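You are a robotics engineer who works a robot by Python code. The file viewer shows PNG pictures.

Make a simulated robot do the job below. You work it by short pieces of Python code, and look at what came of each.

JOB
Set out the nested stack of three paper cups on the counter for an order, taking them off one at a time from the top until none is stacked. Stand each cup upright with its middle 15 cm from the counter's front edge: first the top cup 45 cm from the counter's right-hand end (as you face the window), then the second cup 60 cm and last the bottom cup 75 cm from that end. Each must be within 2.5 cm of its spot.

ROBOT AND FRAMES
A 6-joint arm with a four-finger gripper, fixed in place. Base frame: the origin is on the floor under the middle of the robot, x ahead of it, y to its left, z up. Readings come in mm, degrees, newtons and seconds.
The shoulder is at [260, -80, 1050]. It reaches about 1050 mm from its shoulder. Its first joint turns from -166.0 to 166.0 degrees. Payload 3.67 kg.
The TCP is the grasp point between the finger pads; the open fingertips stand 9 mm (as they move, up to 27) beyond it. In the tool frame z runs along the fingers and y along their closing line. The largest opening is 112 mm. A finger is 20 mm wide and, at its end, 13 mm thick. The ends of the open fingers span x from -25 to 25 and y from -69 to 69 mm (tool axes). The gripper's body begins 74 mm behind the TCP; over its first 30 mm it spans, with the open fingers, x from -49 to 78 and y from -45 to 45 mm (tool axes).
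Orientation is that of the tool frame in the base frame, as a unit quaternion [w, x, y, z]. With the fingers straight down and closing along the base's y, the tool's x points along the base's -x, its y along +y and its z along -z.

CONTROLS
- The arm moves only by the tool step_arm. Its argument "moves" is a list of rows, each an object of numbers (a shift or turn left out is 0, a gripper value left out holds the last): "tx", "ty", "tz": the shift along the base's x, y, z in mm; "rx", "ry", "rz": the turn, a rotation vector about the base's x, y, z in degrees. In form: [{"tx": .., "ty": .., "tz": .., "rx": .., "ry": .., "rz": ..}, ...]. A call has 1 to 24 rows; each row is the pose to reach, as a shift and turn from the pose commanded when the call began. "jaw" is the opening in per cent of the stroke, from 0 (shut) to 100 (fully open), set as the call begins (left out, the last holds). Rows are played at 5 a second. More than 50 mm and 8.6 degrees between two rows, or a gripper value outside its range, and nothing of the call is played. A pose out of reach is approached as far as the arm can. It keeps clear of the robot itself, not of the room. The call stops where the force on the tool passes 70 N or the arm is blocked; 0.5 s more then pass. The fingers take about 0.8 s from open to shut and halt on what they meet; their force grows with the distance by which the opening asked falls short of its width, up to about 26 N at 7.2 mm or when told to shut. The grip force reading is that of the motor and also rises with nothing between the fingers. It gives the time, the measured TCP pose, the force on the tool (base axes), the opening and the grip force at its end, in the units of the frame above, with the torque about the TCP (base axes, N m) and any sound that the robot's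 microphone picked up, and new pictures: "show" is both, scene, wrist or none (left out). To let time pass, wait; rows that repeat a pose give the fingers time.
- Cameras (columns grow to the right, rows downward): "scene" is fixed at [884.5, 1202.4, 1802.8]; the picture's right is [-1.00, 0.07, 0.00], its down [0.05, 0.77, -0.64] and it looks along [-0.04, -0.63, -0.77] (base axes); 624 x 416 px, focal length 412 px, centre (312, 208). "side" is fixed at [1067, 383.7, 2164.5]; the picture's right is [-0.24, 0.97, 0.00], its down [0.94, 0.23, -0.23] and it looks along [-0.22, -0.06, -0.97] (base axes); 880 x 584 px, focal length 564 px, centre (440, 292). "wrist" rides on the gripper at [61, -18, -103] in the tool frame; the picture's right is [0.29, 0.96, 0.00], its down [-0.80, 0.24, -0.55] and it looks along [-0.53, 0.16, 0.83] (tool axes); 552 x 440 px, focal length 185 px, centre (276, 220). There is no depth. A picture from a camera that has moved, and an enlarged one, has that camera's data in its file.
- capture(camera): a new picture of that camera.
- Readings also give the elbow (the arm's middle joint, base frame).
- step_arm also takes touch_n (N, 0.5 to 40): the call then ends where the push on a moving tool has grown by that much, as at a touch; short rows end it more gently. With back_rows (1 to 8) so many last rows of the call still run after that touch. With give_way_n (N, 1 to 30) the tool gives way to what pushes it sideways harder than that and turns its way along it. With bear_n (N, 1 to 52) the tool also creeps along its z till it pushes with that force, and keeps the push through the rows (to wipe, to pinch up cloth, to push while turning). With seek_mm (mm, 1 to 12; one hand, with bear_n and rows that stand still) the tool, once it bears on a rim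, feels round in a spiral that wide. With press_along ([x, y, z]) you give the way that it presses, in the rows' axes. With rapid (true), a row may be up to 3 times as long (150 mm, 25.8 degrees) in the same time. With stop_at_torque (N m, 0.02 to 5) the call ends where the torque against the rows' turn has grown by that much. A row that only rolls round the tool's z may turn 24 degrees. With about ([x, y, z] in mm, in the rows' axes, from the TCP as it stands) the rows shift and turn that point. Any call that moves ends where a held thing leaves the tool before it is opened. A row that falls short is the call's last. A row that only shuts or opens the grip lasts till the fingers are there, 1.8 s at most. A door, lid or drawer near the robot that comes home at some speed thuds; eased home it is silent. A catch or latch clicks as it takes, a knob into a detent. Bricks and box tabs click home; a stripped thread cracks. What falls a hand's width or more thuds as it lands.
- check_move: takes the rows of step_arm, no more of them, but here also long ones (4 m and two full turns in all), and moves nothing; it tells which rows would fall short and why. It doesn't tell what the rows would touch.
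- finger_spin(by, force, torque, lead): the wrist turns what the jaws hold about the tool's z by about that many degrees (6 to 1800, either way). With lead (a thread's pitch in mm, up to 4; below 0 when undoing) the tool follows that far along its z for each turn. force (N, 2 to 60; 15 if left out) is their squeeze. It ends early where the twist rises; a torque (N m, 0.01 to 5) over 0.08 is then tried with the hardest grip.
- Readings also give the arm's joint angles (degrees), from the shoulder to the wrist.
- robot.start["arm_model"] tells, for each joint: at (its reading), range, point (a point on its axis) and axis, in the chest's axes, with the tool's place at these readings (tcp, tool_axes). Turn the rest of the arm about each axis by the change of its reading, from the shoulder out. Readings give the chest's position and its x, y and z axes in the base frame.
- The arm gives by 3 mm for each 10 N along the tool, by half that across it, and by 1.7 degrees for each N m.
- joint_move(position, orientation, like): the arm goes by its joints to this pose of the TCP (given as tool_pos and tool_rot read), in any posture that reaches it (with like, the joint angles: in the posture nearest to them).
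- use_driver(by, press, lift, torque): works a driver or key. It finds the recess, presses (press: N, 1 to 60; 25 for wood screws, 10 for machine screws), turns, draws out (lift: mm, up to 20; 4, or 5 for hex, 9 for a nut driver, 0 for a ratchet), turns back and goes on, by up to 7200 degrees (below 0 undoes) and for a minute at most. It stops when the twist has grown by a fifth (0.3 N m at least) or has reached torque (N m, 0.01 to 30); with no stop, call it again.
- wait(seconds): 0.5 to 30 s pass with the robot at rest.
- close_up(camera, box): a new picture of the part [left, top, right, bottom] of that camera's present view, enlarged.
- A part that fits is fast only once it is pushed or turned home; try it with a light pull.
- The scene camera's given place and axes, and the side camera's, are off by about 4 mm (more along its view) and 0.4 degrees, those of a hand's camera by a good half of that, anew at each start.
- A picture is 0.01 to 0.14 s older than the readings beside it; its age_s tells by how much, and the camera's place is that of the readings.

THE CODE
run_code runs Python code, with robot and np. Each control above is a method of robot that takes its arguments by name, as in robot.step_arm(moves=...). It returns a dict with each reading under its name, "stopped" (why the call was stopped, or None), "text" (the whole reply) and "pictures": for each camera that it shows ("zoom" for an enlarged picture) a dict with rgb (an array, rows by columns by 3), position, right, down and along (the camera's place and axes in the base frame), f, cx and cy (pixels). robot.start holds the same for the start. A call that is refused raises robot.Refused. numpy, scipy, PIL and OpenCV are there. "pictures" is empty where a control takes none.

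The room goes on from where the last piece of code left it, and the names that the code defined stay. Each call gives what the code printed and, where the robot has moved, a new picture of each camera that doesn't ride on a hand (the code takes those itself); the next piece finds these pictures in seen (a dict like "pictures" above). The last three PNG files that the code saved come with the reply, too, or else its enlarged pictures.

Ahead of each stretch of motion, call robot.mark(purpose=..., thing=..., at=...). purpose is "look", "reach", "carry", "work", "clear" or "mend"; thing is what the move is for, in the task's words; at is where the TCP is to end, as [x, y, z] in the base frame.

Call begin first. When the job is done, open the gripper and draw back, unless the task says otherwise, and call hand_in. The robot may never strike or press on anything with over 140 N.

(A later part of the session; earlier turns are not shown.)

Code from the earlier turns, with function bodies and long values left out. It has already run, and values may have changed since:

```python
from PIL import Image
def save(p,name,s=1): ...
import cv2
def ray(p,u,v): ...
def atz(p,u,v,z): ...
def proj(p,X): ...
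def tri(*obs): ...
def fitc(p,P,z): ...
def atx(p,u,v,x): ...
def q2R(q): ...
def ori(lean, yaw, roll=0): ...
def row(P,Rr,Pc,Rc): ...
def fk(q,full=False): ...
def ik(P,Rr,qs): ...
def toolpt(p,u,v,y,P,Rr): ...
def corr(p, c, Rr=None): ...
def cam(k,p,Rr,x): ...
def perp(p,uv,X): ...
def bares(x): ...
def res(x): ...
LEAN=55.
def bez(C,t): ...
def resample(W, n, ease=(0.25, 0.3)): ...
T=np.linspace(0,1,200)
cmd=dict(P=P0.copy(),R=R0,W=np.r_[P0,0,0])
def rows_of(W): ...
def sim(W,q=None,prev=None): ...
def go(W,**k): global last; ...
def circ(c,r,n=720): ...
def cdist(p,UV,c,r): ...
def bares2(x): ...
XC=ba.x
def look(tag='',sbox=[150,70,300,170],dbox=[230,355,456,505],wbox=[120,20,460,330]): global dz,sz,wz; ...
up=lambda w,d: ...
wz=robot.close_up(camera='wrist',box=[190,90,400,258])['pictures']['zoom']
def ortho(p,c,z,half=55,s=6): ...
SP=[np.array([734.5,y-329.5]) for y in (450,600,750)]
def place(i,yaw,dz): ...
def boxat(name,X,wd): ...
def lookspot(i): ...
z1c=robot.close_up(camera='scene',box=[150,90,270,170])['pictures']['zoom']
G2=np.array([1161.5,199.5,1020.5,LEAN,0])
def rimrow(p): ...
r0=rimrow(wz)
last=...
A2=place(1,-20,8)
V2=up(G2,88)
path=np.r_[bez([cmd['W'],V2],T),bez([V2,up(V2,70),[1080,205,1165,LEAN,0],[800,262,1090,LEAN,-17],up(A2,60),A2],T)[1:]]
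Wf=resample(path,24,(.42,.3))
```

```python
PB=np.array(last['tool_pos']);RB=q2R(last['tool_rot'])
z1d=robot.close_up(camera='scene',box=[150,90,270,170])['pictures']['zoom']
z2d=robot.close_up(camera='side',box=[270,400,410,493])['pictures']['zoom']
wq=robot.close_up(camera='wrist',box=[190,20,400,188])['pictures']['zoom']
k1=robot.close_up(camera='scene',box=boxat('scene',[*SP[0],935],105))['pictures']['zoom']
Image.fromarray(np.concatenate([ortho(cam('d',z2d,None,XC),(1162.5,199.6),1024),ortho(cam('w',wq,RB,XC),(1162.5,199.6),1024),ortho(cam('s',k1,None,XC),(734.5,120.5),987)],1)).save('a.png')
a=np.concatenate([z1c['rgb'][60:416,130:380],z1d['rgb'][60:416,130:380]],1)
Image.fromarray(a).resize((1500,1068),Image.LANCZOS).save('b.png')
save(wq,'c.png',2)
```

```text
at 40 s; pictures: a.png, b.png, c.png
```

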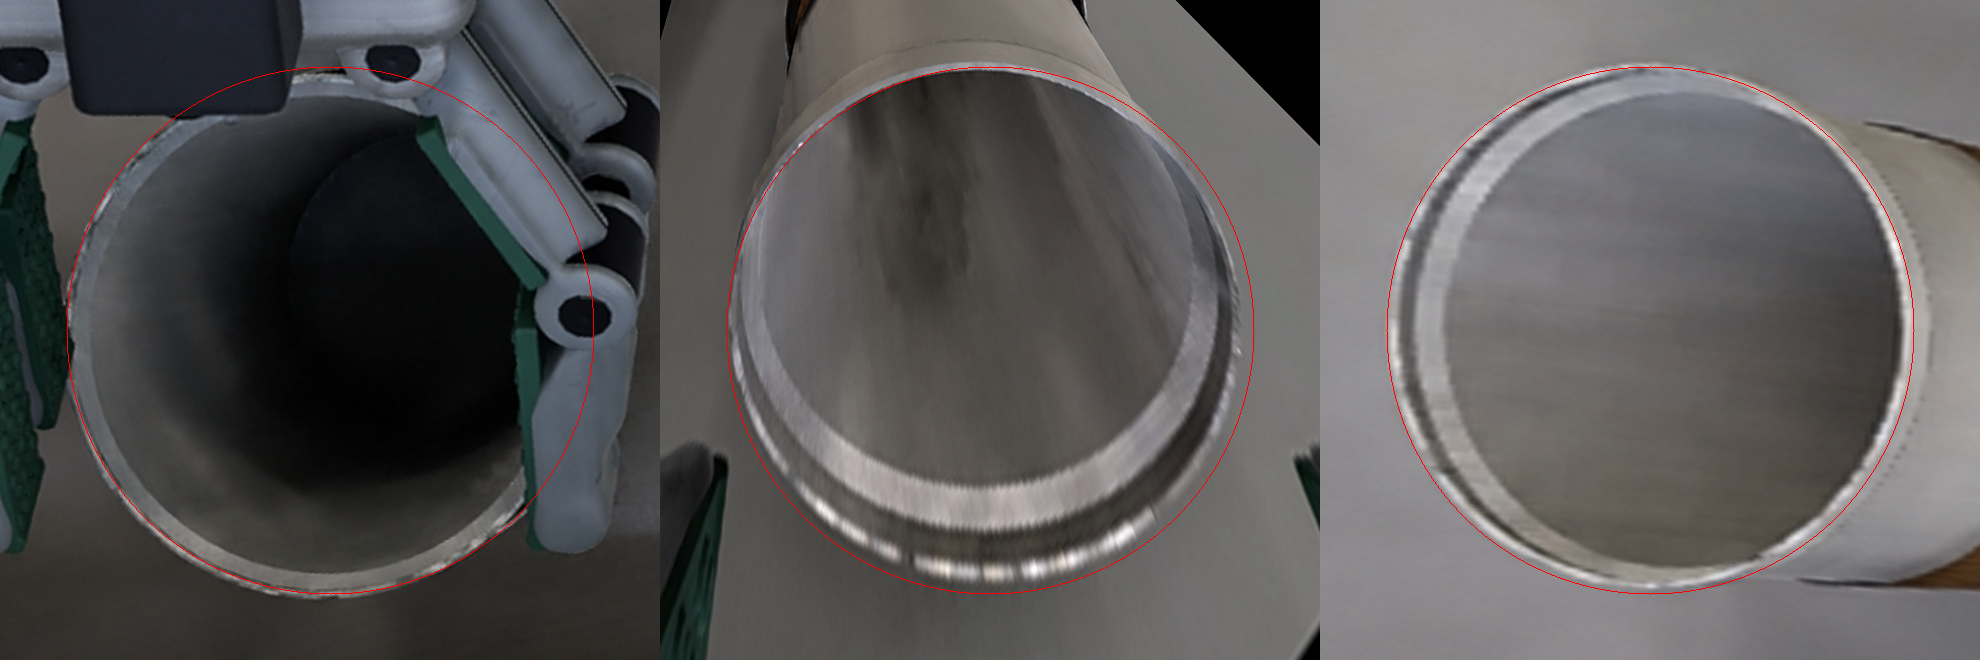

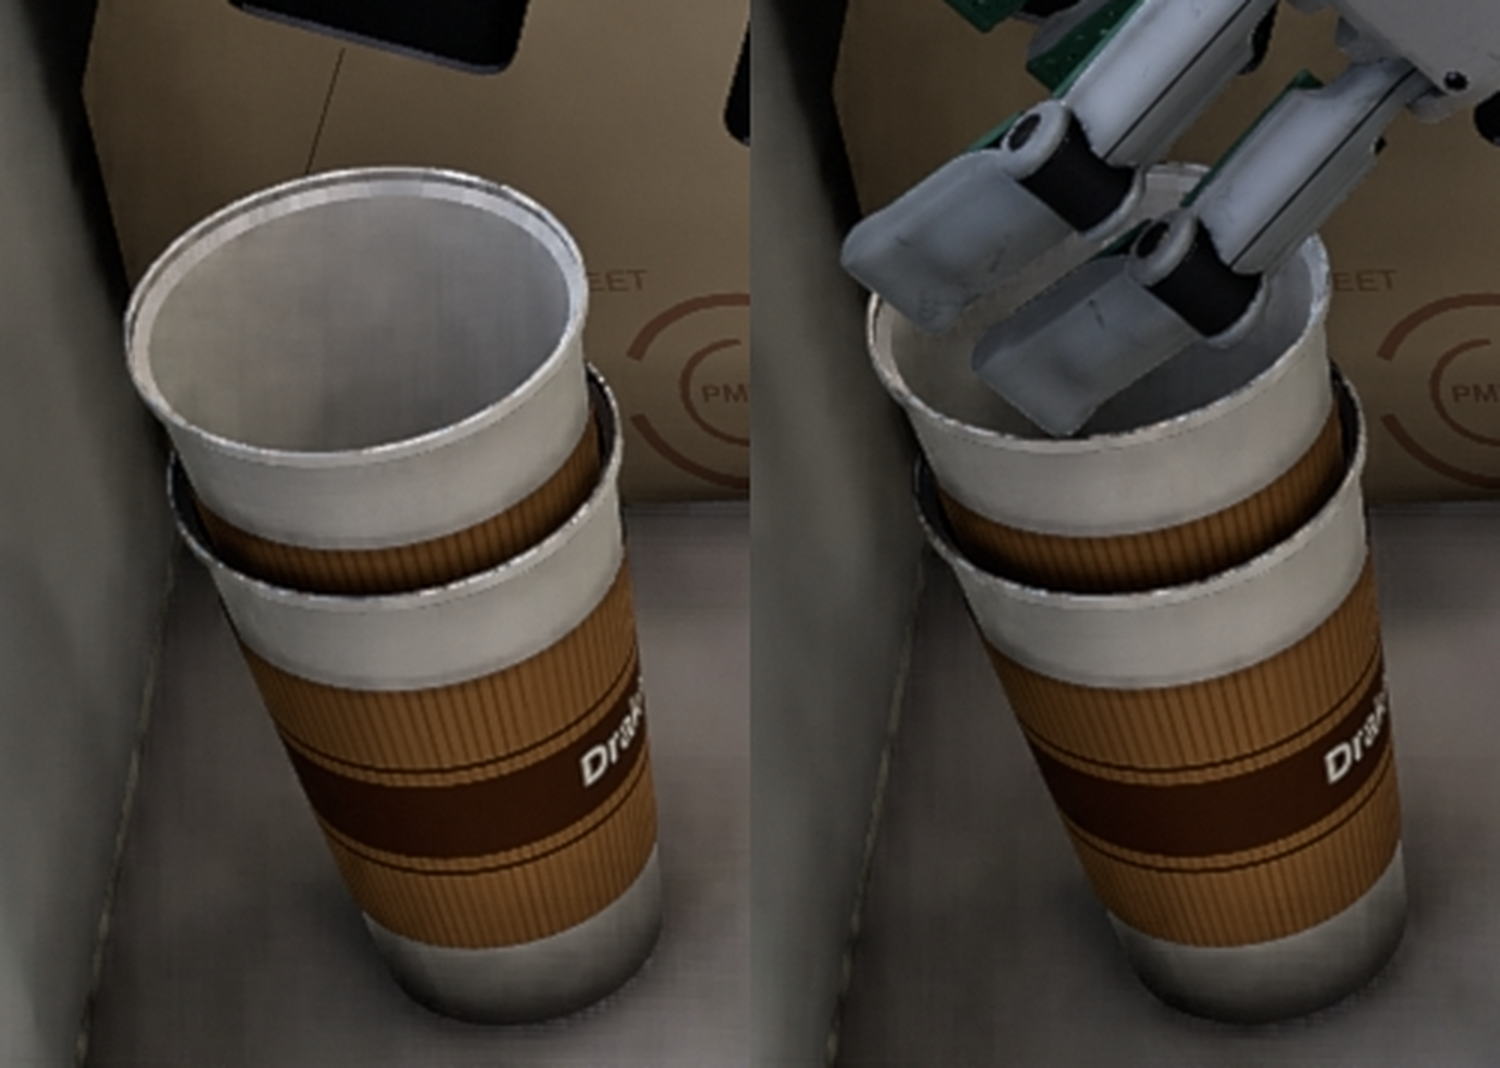

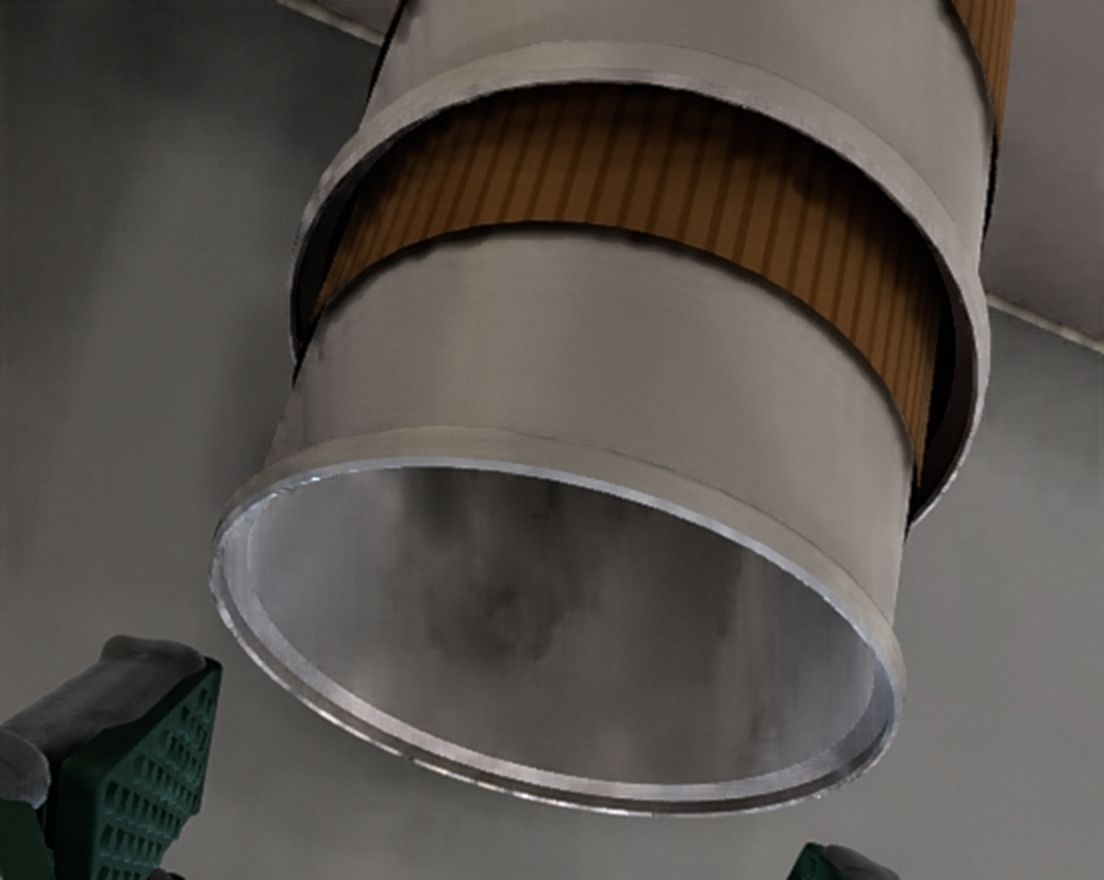

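```python
G2=np.array([1162.5,198.6,1020.9,LEAN,0])
robot.mark(purpose='mend',thing='second cup',at=G2[:3].tolist())
cmd['R']=q2R(last['tool_rot'])
r=robot.step_arm(moves=[dict(tx=0)],jaw=94);last=r;print(r['width'])
r=go(resample(bez([cmd['W'],G2],T),5,(.4,.5)))
if not r['stopped']:
    r=go([G2],jaw=71.5)
    r=go(resample(bez([G2,up(G2,12)],T),5,(.5,.3)),jaw=68.6)
    if not r['stopped']:
        for i in range(4):
            r=robot.wait(seconds=1);last=r
            p=robot.close_up(camera='wrist',box=[190,90,400,258])['pictures']['zoom']
            print(r['t'],r['width'],r['grasp_force'],r['mean force'],rimrow(p))
look(wbox=[190,90,400,258])
```

```text
105.8
Traceback (most recent call last):
  File "code35", line 6, in <module>
    r=go(resample(bez([cmd['W'],G2],T),5,(.4,.5)))
  File "code11", line 25, in go
    r=robot.step_arm(moves=rows_of(W),**k);last=r
Refused: row 1 steps farther than a row can; nothing moved
at 41 s; pictures: scene, side
```

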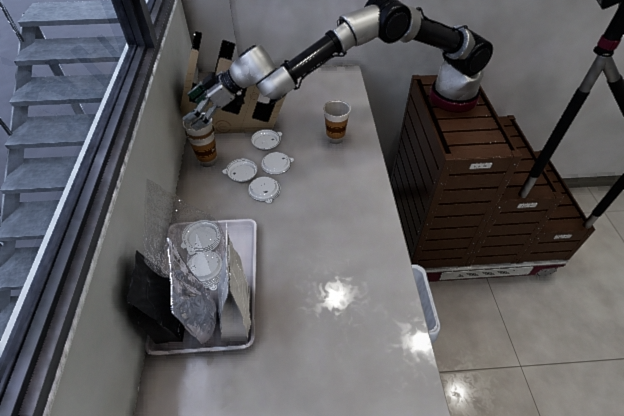

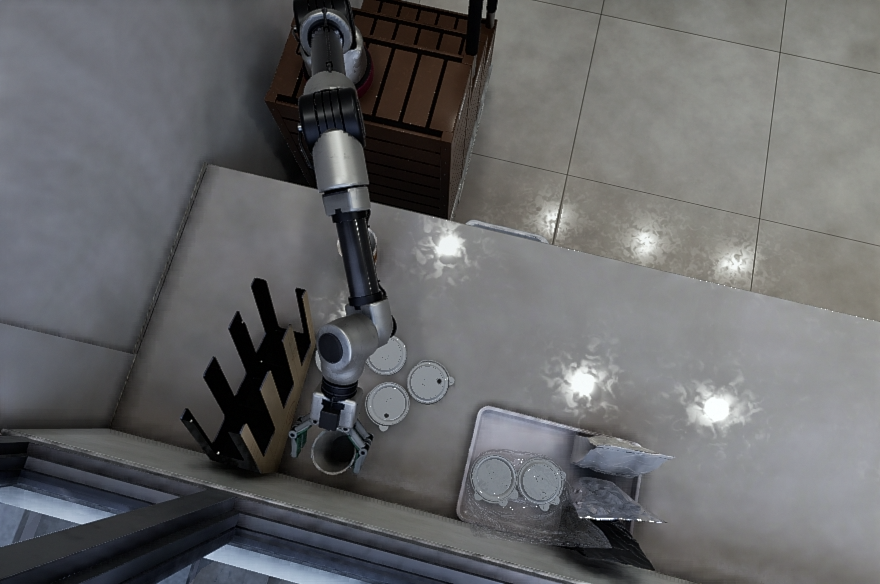

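```python
cmd['W'][4]=0;print(cmd['W'],cmd['P'],cmd['R'].as_quat())
def go(W,**k):
    global last
    r=robot.step_arm(moves=rows_of(W),**k);last=r
    w=np.array(W[-1],float);Rr=ori(w[3],w[4])
    if r['stopped']:
        if 'measured one' in r['stopped']:
            Rr=q2R(r['tool_rot']);z=Rr.apply([0,0,1]);w=np.r_[r['tool_pos'],np.degrees(np.arccos(-z[2])),np.degrees(np.arctan2(z[1],z[0]))]
        else: w[2]=r['tool_pos'][2]
    cmd.update(P=w[:3].copy(),R=Rr,W=w)
    print(r['text'].split('joint angles')[0].replace('\n',' | '),r['stopped'],[l for l in r['text'].split('\n') if 'sound' in l or 'heard' in l]);return r
wq2=robot.close_up(camera='wrist',box=[190,20,400,188])['pictures']['zoom'];save(wq2,'c.png',2)
z1e=robot.close_up(camera='scene',box=[150,90,270,170])['pictures']['zoom']
a=np.concatenate([z1d['rgb'][60:416,130:380],z1e['rgb'][60:416,130:380]],1)
Image.fromarray(a).resize((1500,1068),Image.LANCZOS).save('b.png');print(last['tool_pos'])
```

```text
[1161.4  200.5 1065.5   55.     0. ] [1161.4  200.5 1065.5] [-0.00199985  0.88793252  0.00199985  0.45996504]
[1161.8, 200.2, 1065.6]
at 41 s; pictures: c.png, b.png
```

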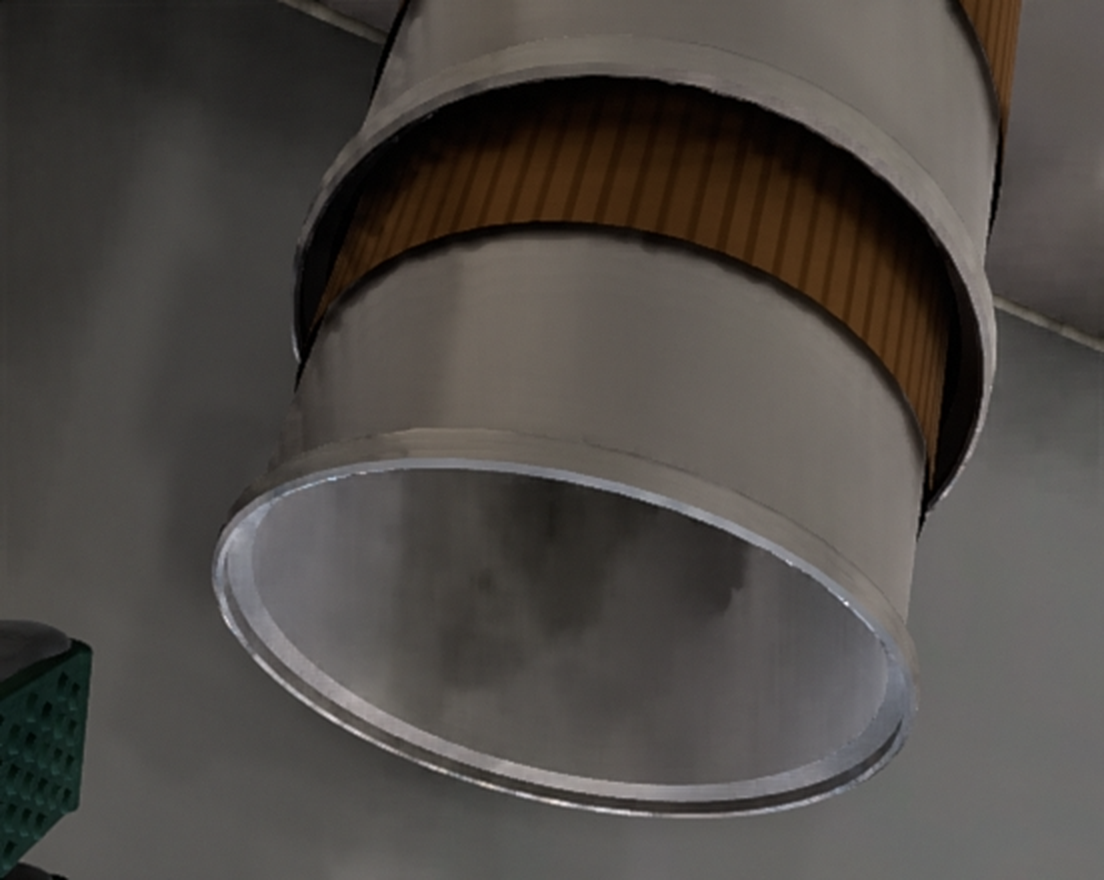

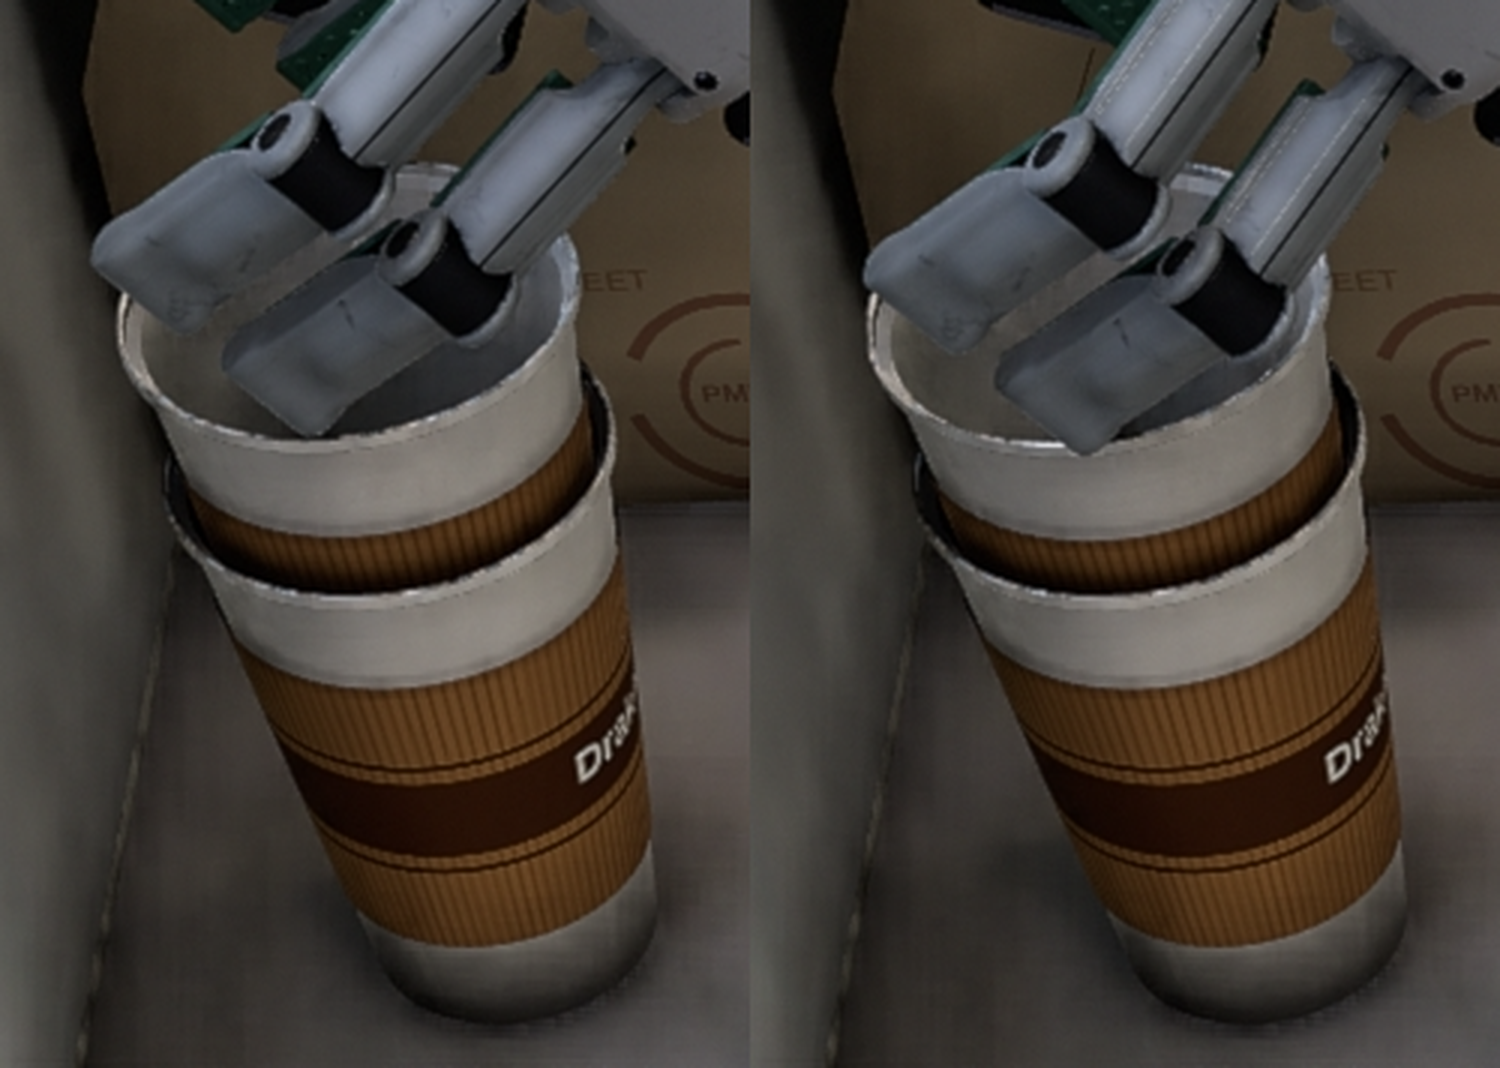

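```python
G2=np.array([1162.5,198.9,1020.9,LEAN,0])
robot.mark(purpose='mend',thing='second cup',at=G2[:3].tolist())
r=go(resample(bez([cmd['W'],G2],T),5,(.4,.5)))
if not r['stopped']:
    r=go([G2],jaw=71.5)
    robot.mark(purpose='carry',thing='second cup',at=place(1,-20,1)[:3].round().tolist())
    r=go(resample(bez([G2,up(G2,12)],T),5,(.5,.3)),jaw=68.6)
    if not r['stopped']:
        for i in range(4):
            r=robot.wait(seconds=1);last=r
            p=robot.close_up(camera='wrist',box=[190,90,400,258])['pictures']['zoom']
            print(r['t'],r['width'],r['grasp_force'],r['mean force'],rimrow(p))
look(wbox=[190,90,400,258])
```

```text
t: 42.3 | tool_pos: [1162.5, 197.0, 1021.5] | tool_rot: [0.462, -0.002, 0.887, 0.0] | wrist_force: [0.2, -0.4, -0.3] | torque: [0.0, -0.02, 0.03] | width: 105.8 | grasp_force: 0.1 |  None []
t: 43.7 | tool_pos: [1162.5, 197.6, 1021.8] | tool_rot: [0.462, -0.002, 0.887, 0.0] | wrist_force: [-0.4, -0.4, 1.9] | mean force: [-0.11, -0.09, 0.82] | torque: [-0.02, 0.02, -0.02] | width: 82.1 | grasp_force: 7.1 |  None []
t: 45.8 | tool_pos: [1162.0, 196.8, 1032.6] | tool_rot: [0.462, 0.001, 0.887, 0.0] | wrist_force: [0.3, 0.2, -0.1] | torque: [0.01, -0.01, 0.01] | width: 78.3 | grasp_force: 5.3 |  stopped in row 5: the held thing left the tool; the commanded pose is now the measured one []
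at 46 s; pictures: scene, side, a.png, b.png, c.png
```

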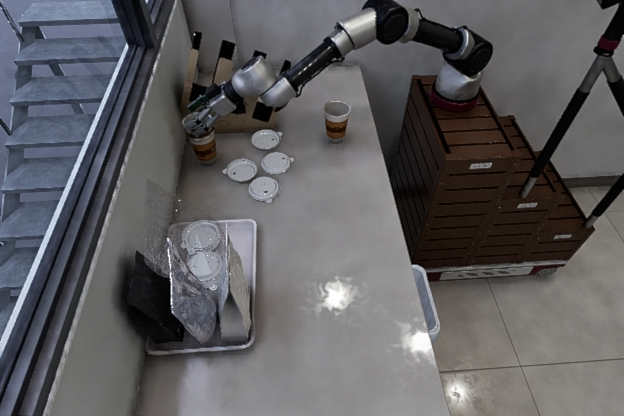

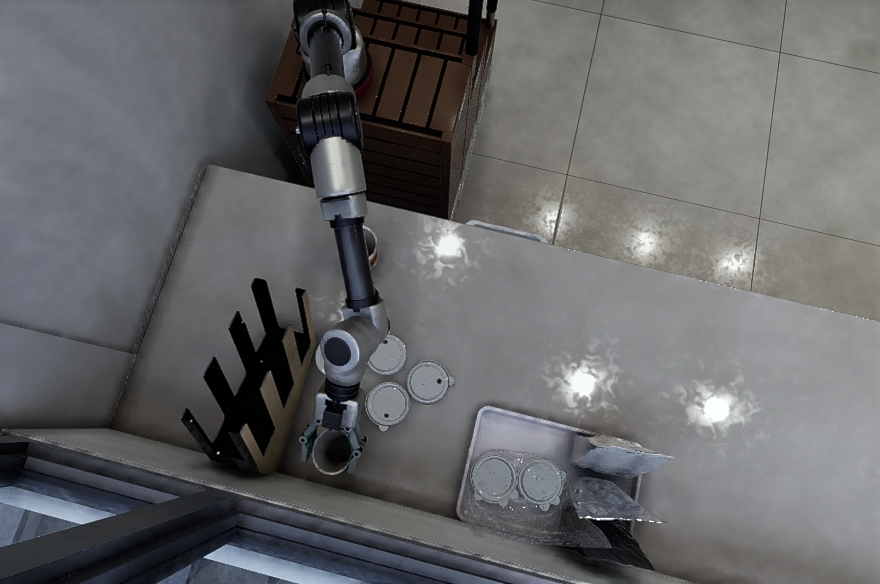

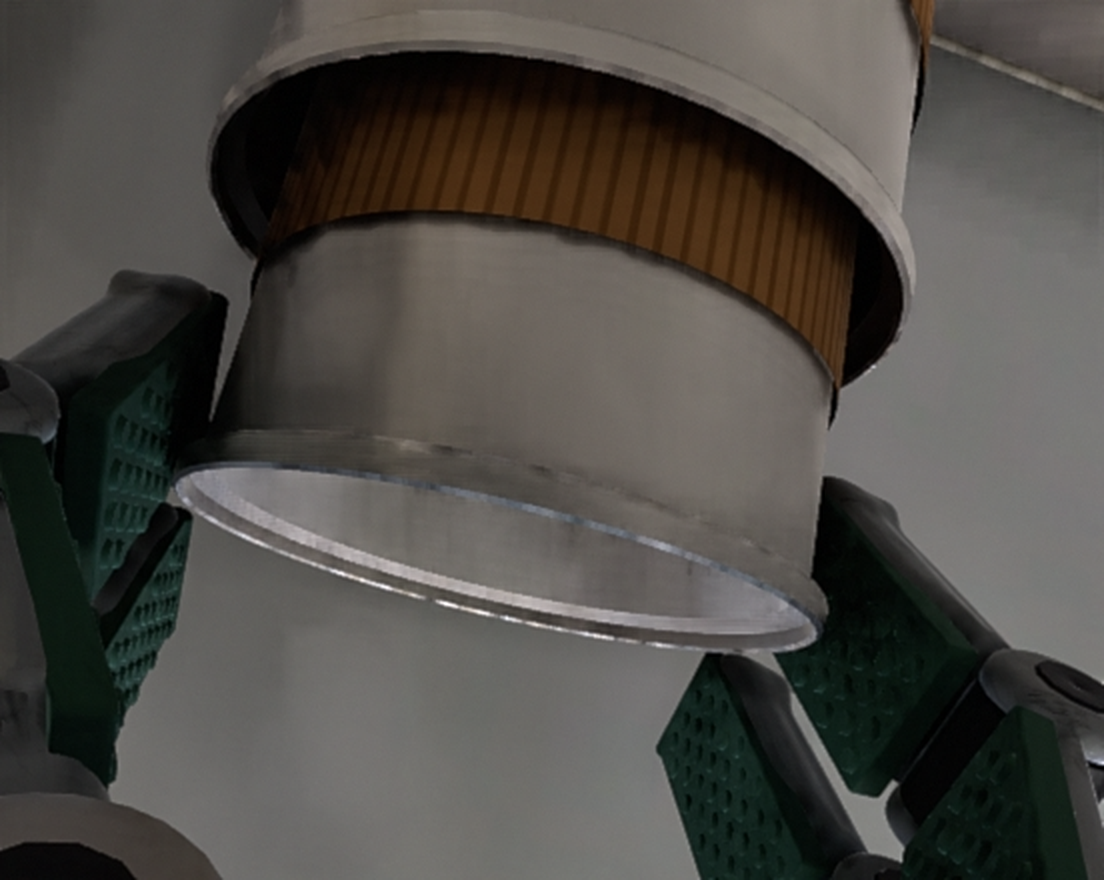

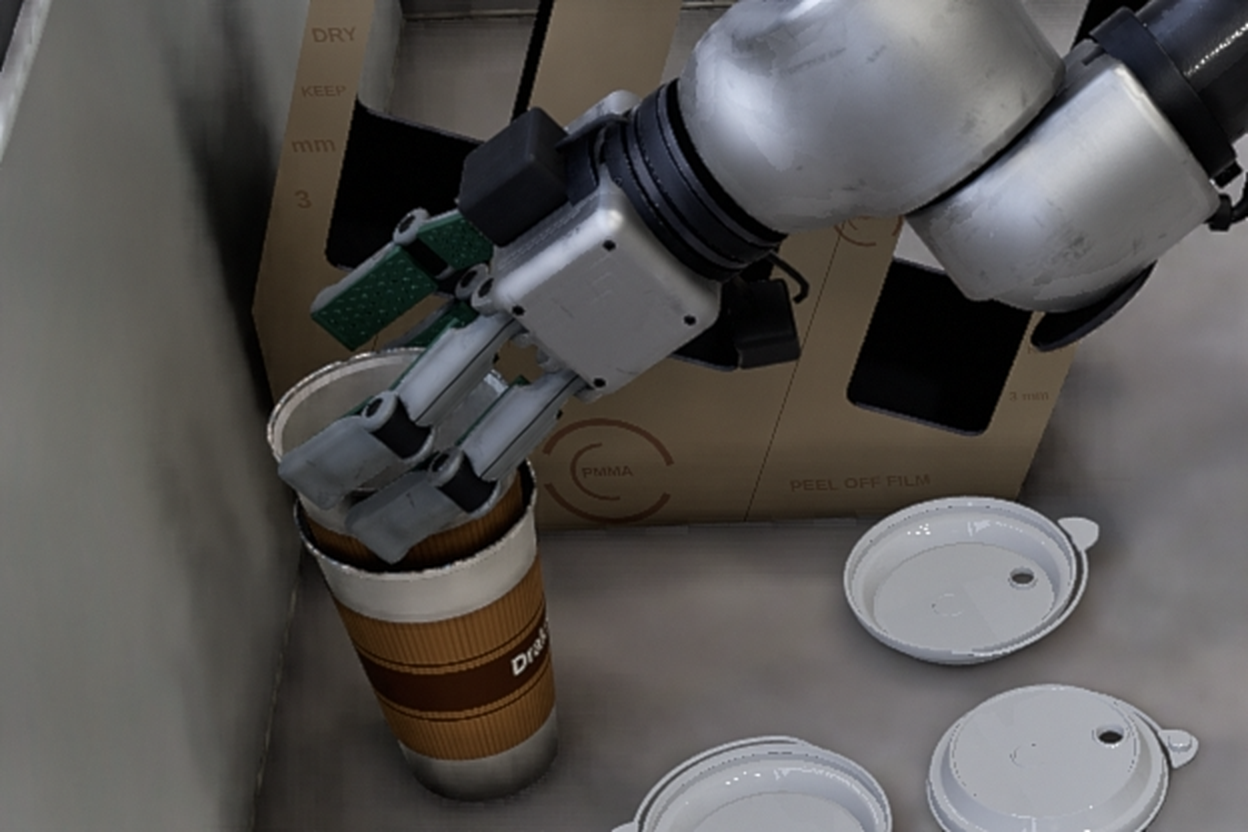

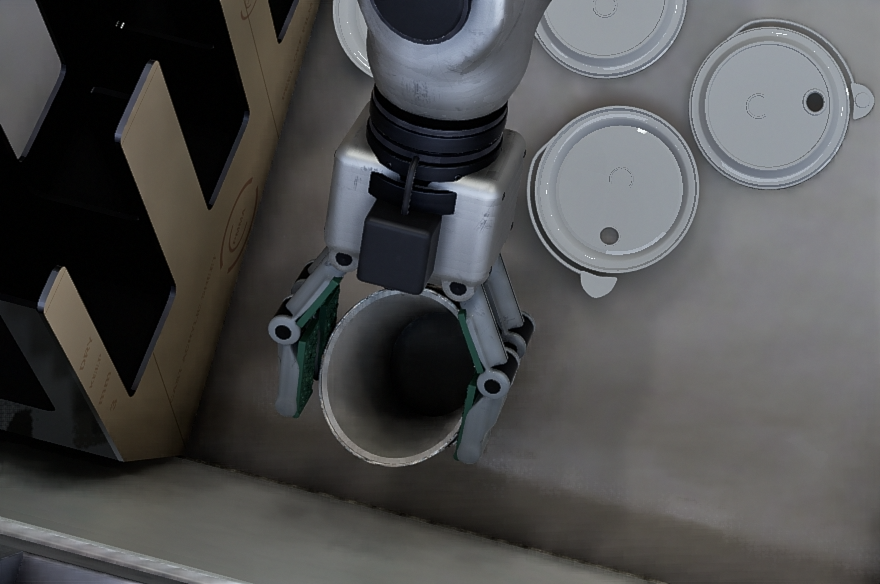

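```python
def edges(p,row=195):
    g=cv2.GaussianBlur(p['rgb'].astype(float).mean(2),(0,0),1.0)
    return g
ims=[wz]
def shift(a,b,box):
    x0,y0,x1,y1=box
    A=a['rgb'].astype(np.float32).mean(2);B=b['rgb'].astype(np.float32).mean(2);m=14
    res=cv2.matchTemplate(B[y0-m:y1+m,x0-m:x1+m],A[y0:y1,x0:x1],cv2.TM_CCOEFF_NORMED)
    res=cv2.resize(res,None,fx=10,fy=10,interpolation=cv2.INTER_CUBIC);j,i=np.unravel_index(res.argmax(),res.shape)
    return (round((i-4.5)/10-m,1),round((j-4.5)/10-m,1))
for i in range(6):
    r=robot.wait(seconds=.5);last=r
    p=robot.close_up(camera='wrist',box=[190,90,400,258])['pictures']['zoom'];ims.append(p)
    print(r['t'],r['width'],r['grasp_force'],r['mean force'],rimrow(p),'L',shift(ims[0],p,(80,228,115,265)),'R',shift(ims[0],p,(380,290,420,330)))
look(wbox=[190,90,400,258])
```

```text
46.3 77.5 3.1 [-0.14, 0.19, -0.12] 25 L (np.float64(1.7), np.float64(-0.3)) R (np.float64(-2.3), np.float64(-1.2))
46.8 77.5 2.4 [-0.12, -0.35, -0.27] 25 L (np.float64(1.7), np.float64(-0.3)) R (np.float64(-2.4), np.float64(-1.2))
47.3 77.5 2.7 [-0.26, 0.25, -0.13] 25 L (np.float64(1.7), np.float64(-0.4)) R (np.float64(-2.4), np.float64(-1.2))
47.8 77.5 2.6 [-0.38, 0.26, 0.19] 25 L (np.float64(1.7), np.float64(-0.3)) R (np.float64(-2.4), np.float64(-1.2))
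48.3 77.5 2.6 [-0.12, 0.21, -0.3] 25 L (np.float64(1.7), np.float64(-0.3)) R (np.float64(-2.3), np.float64(-1.2))
48.9 77.5 2.7 [0.14, 0.44, -0.33] 25 L (np.float64(1.7), np.float64(-0.3)) R (np.float64(-2.4), np.float64(-1.2))
at 49 s; pictures: scene, side, a.png, b.png, c.png
```

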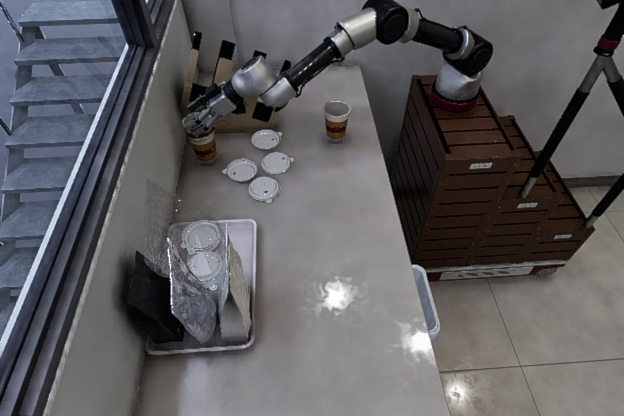

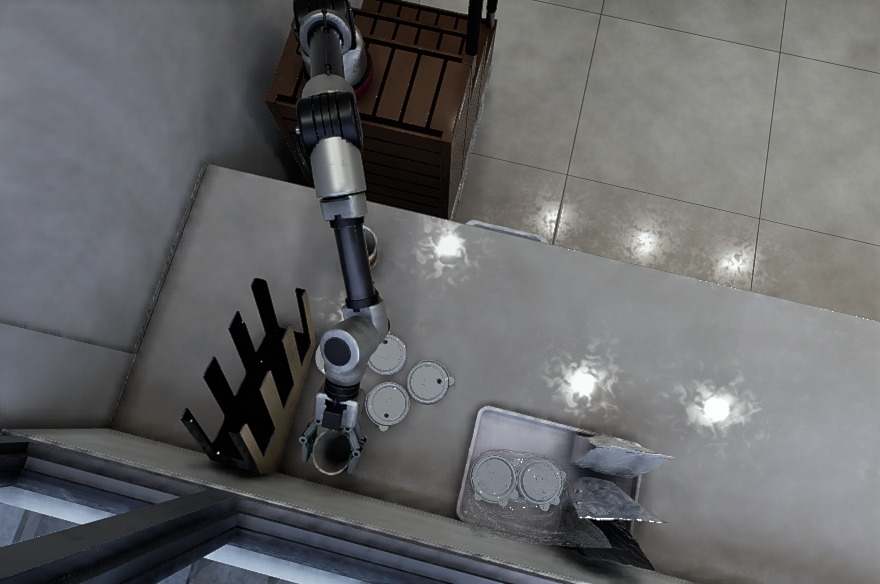

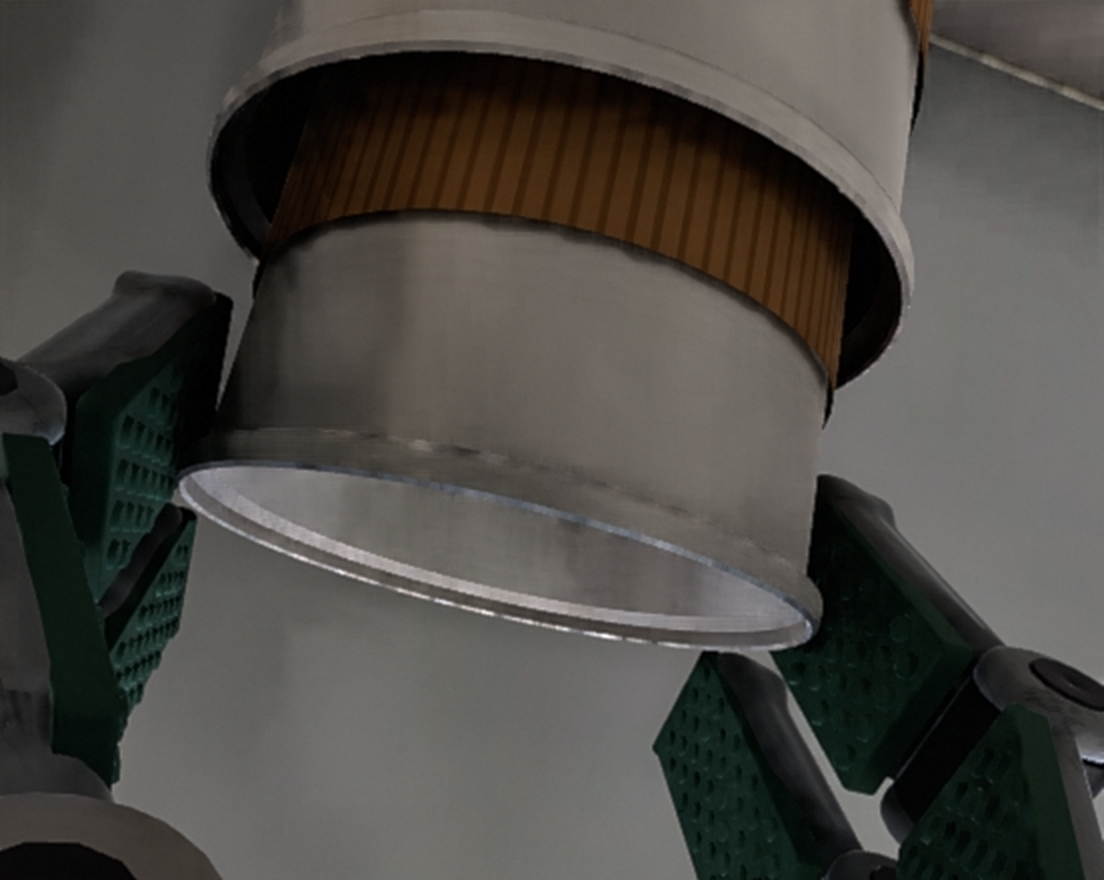

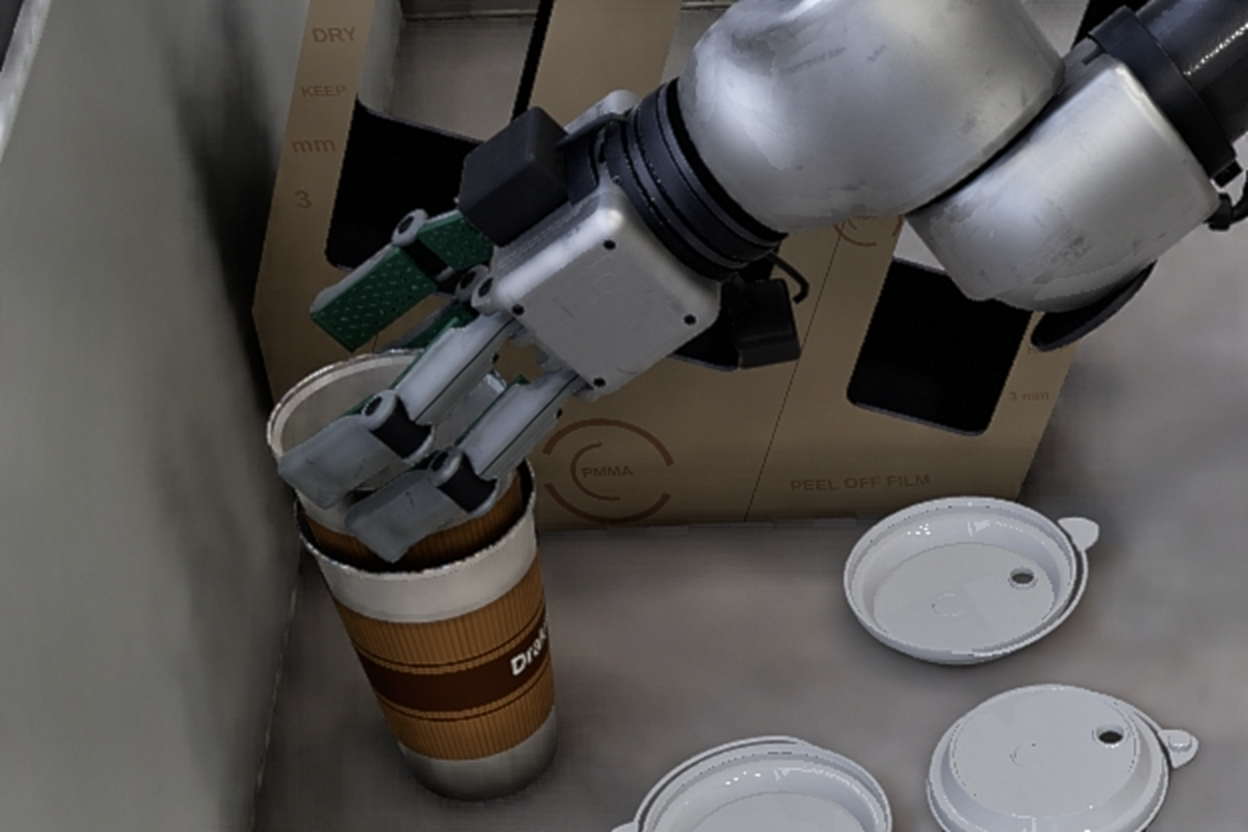

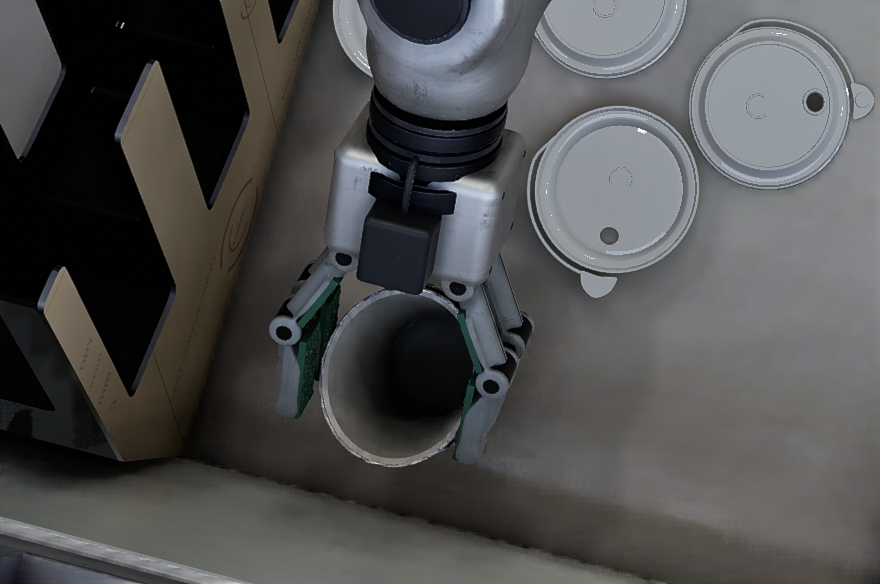

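```python
robot.mark(purpose='carry',thing='second cup',at=place(1,-20,10)[:3].round().tolist())
w0=cmd['W'].copy();print(w0)
dzs=np.cumsum([1,1.5,2,3,4,5,6.5,8,9.5,11,12,12,11,9,5])
wref=wz
r=go([up(w0,d) for d in dzs])
p=robot.close_up(camera='wrist',box=[190,90,400,258])['pictures']['zoom']
print('L',shift(wref,p,(80,228,115,265)),'R',shift(wref,p,(380,290,420,330)))
look(sbox=[130,55,320,182],wbox=[140,0,480,270])
```

```text
[1162.          196.8        1032.6          55.02609254   -0.06459499]
t: 52.3 | tool_pos: [1161.6, 197.5, 1133.6] | tool_rot: [0.462, 0.0, 0.887, 0.001] | wrist_force: [-0.5, 0.5, -0.3] | torque: [0.04, 0.01, -0.02] | width: 77.5 | grasp_force: 3.2 |  None []
L (np.float64(0.1), np.float64(-0.1)) R (np.float64(-0.2), np.float64(0.2))
at 52 s; pictures: scene, side, a.png, b.png, c.png
```

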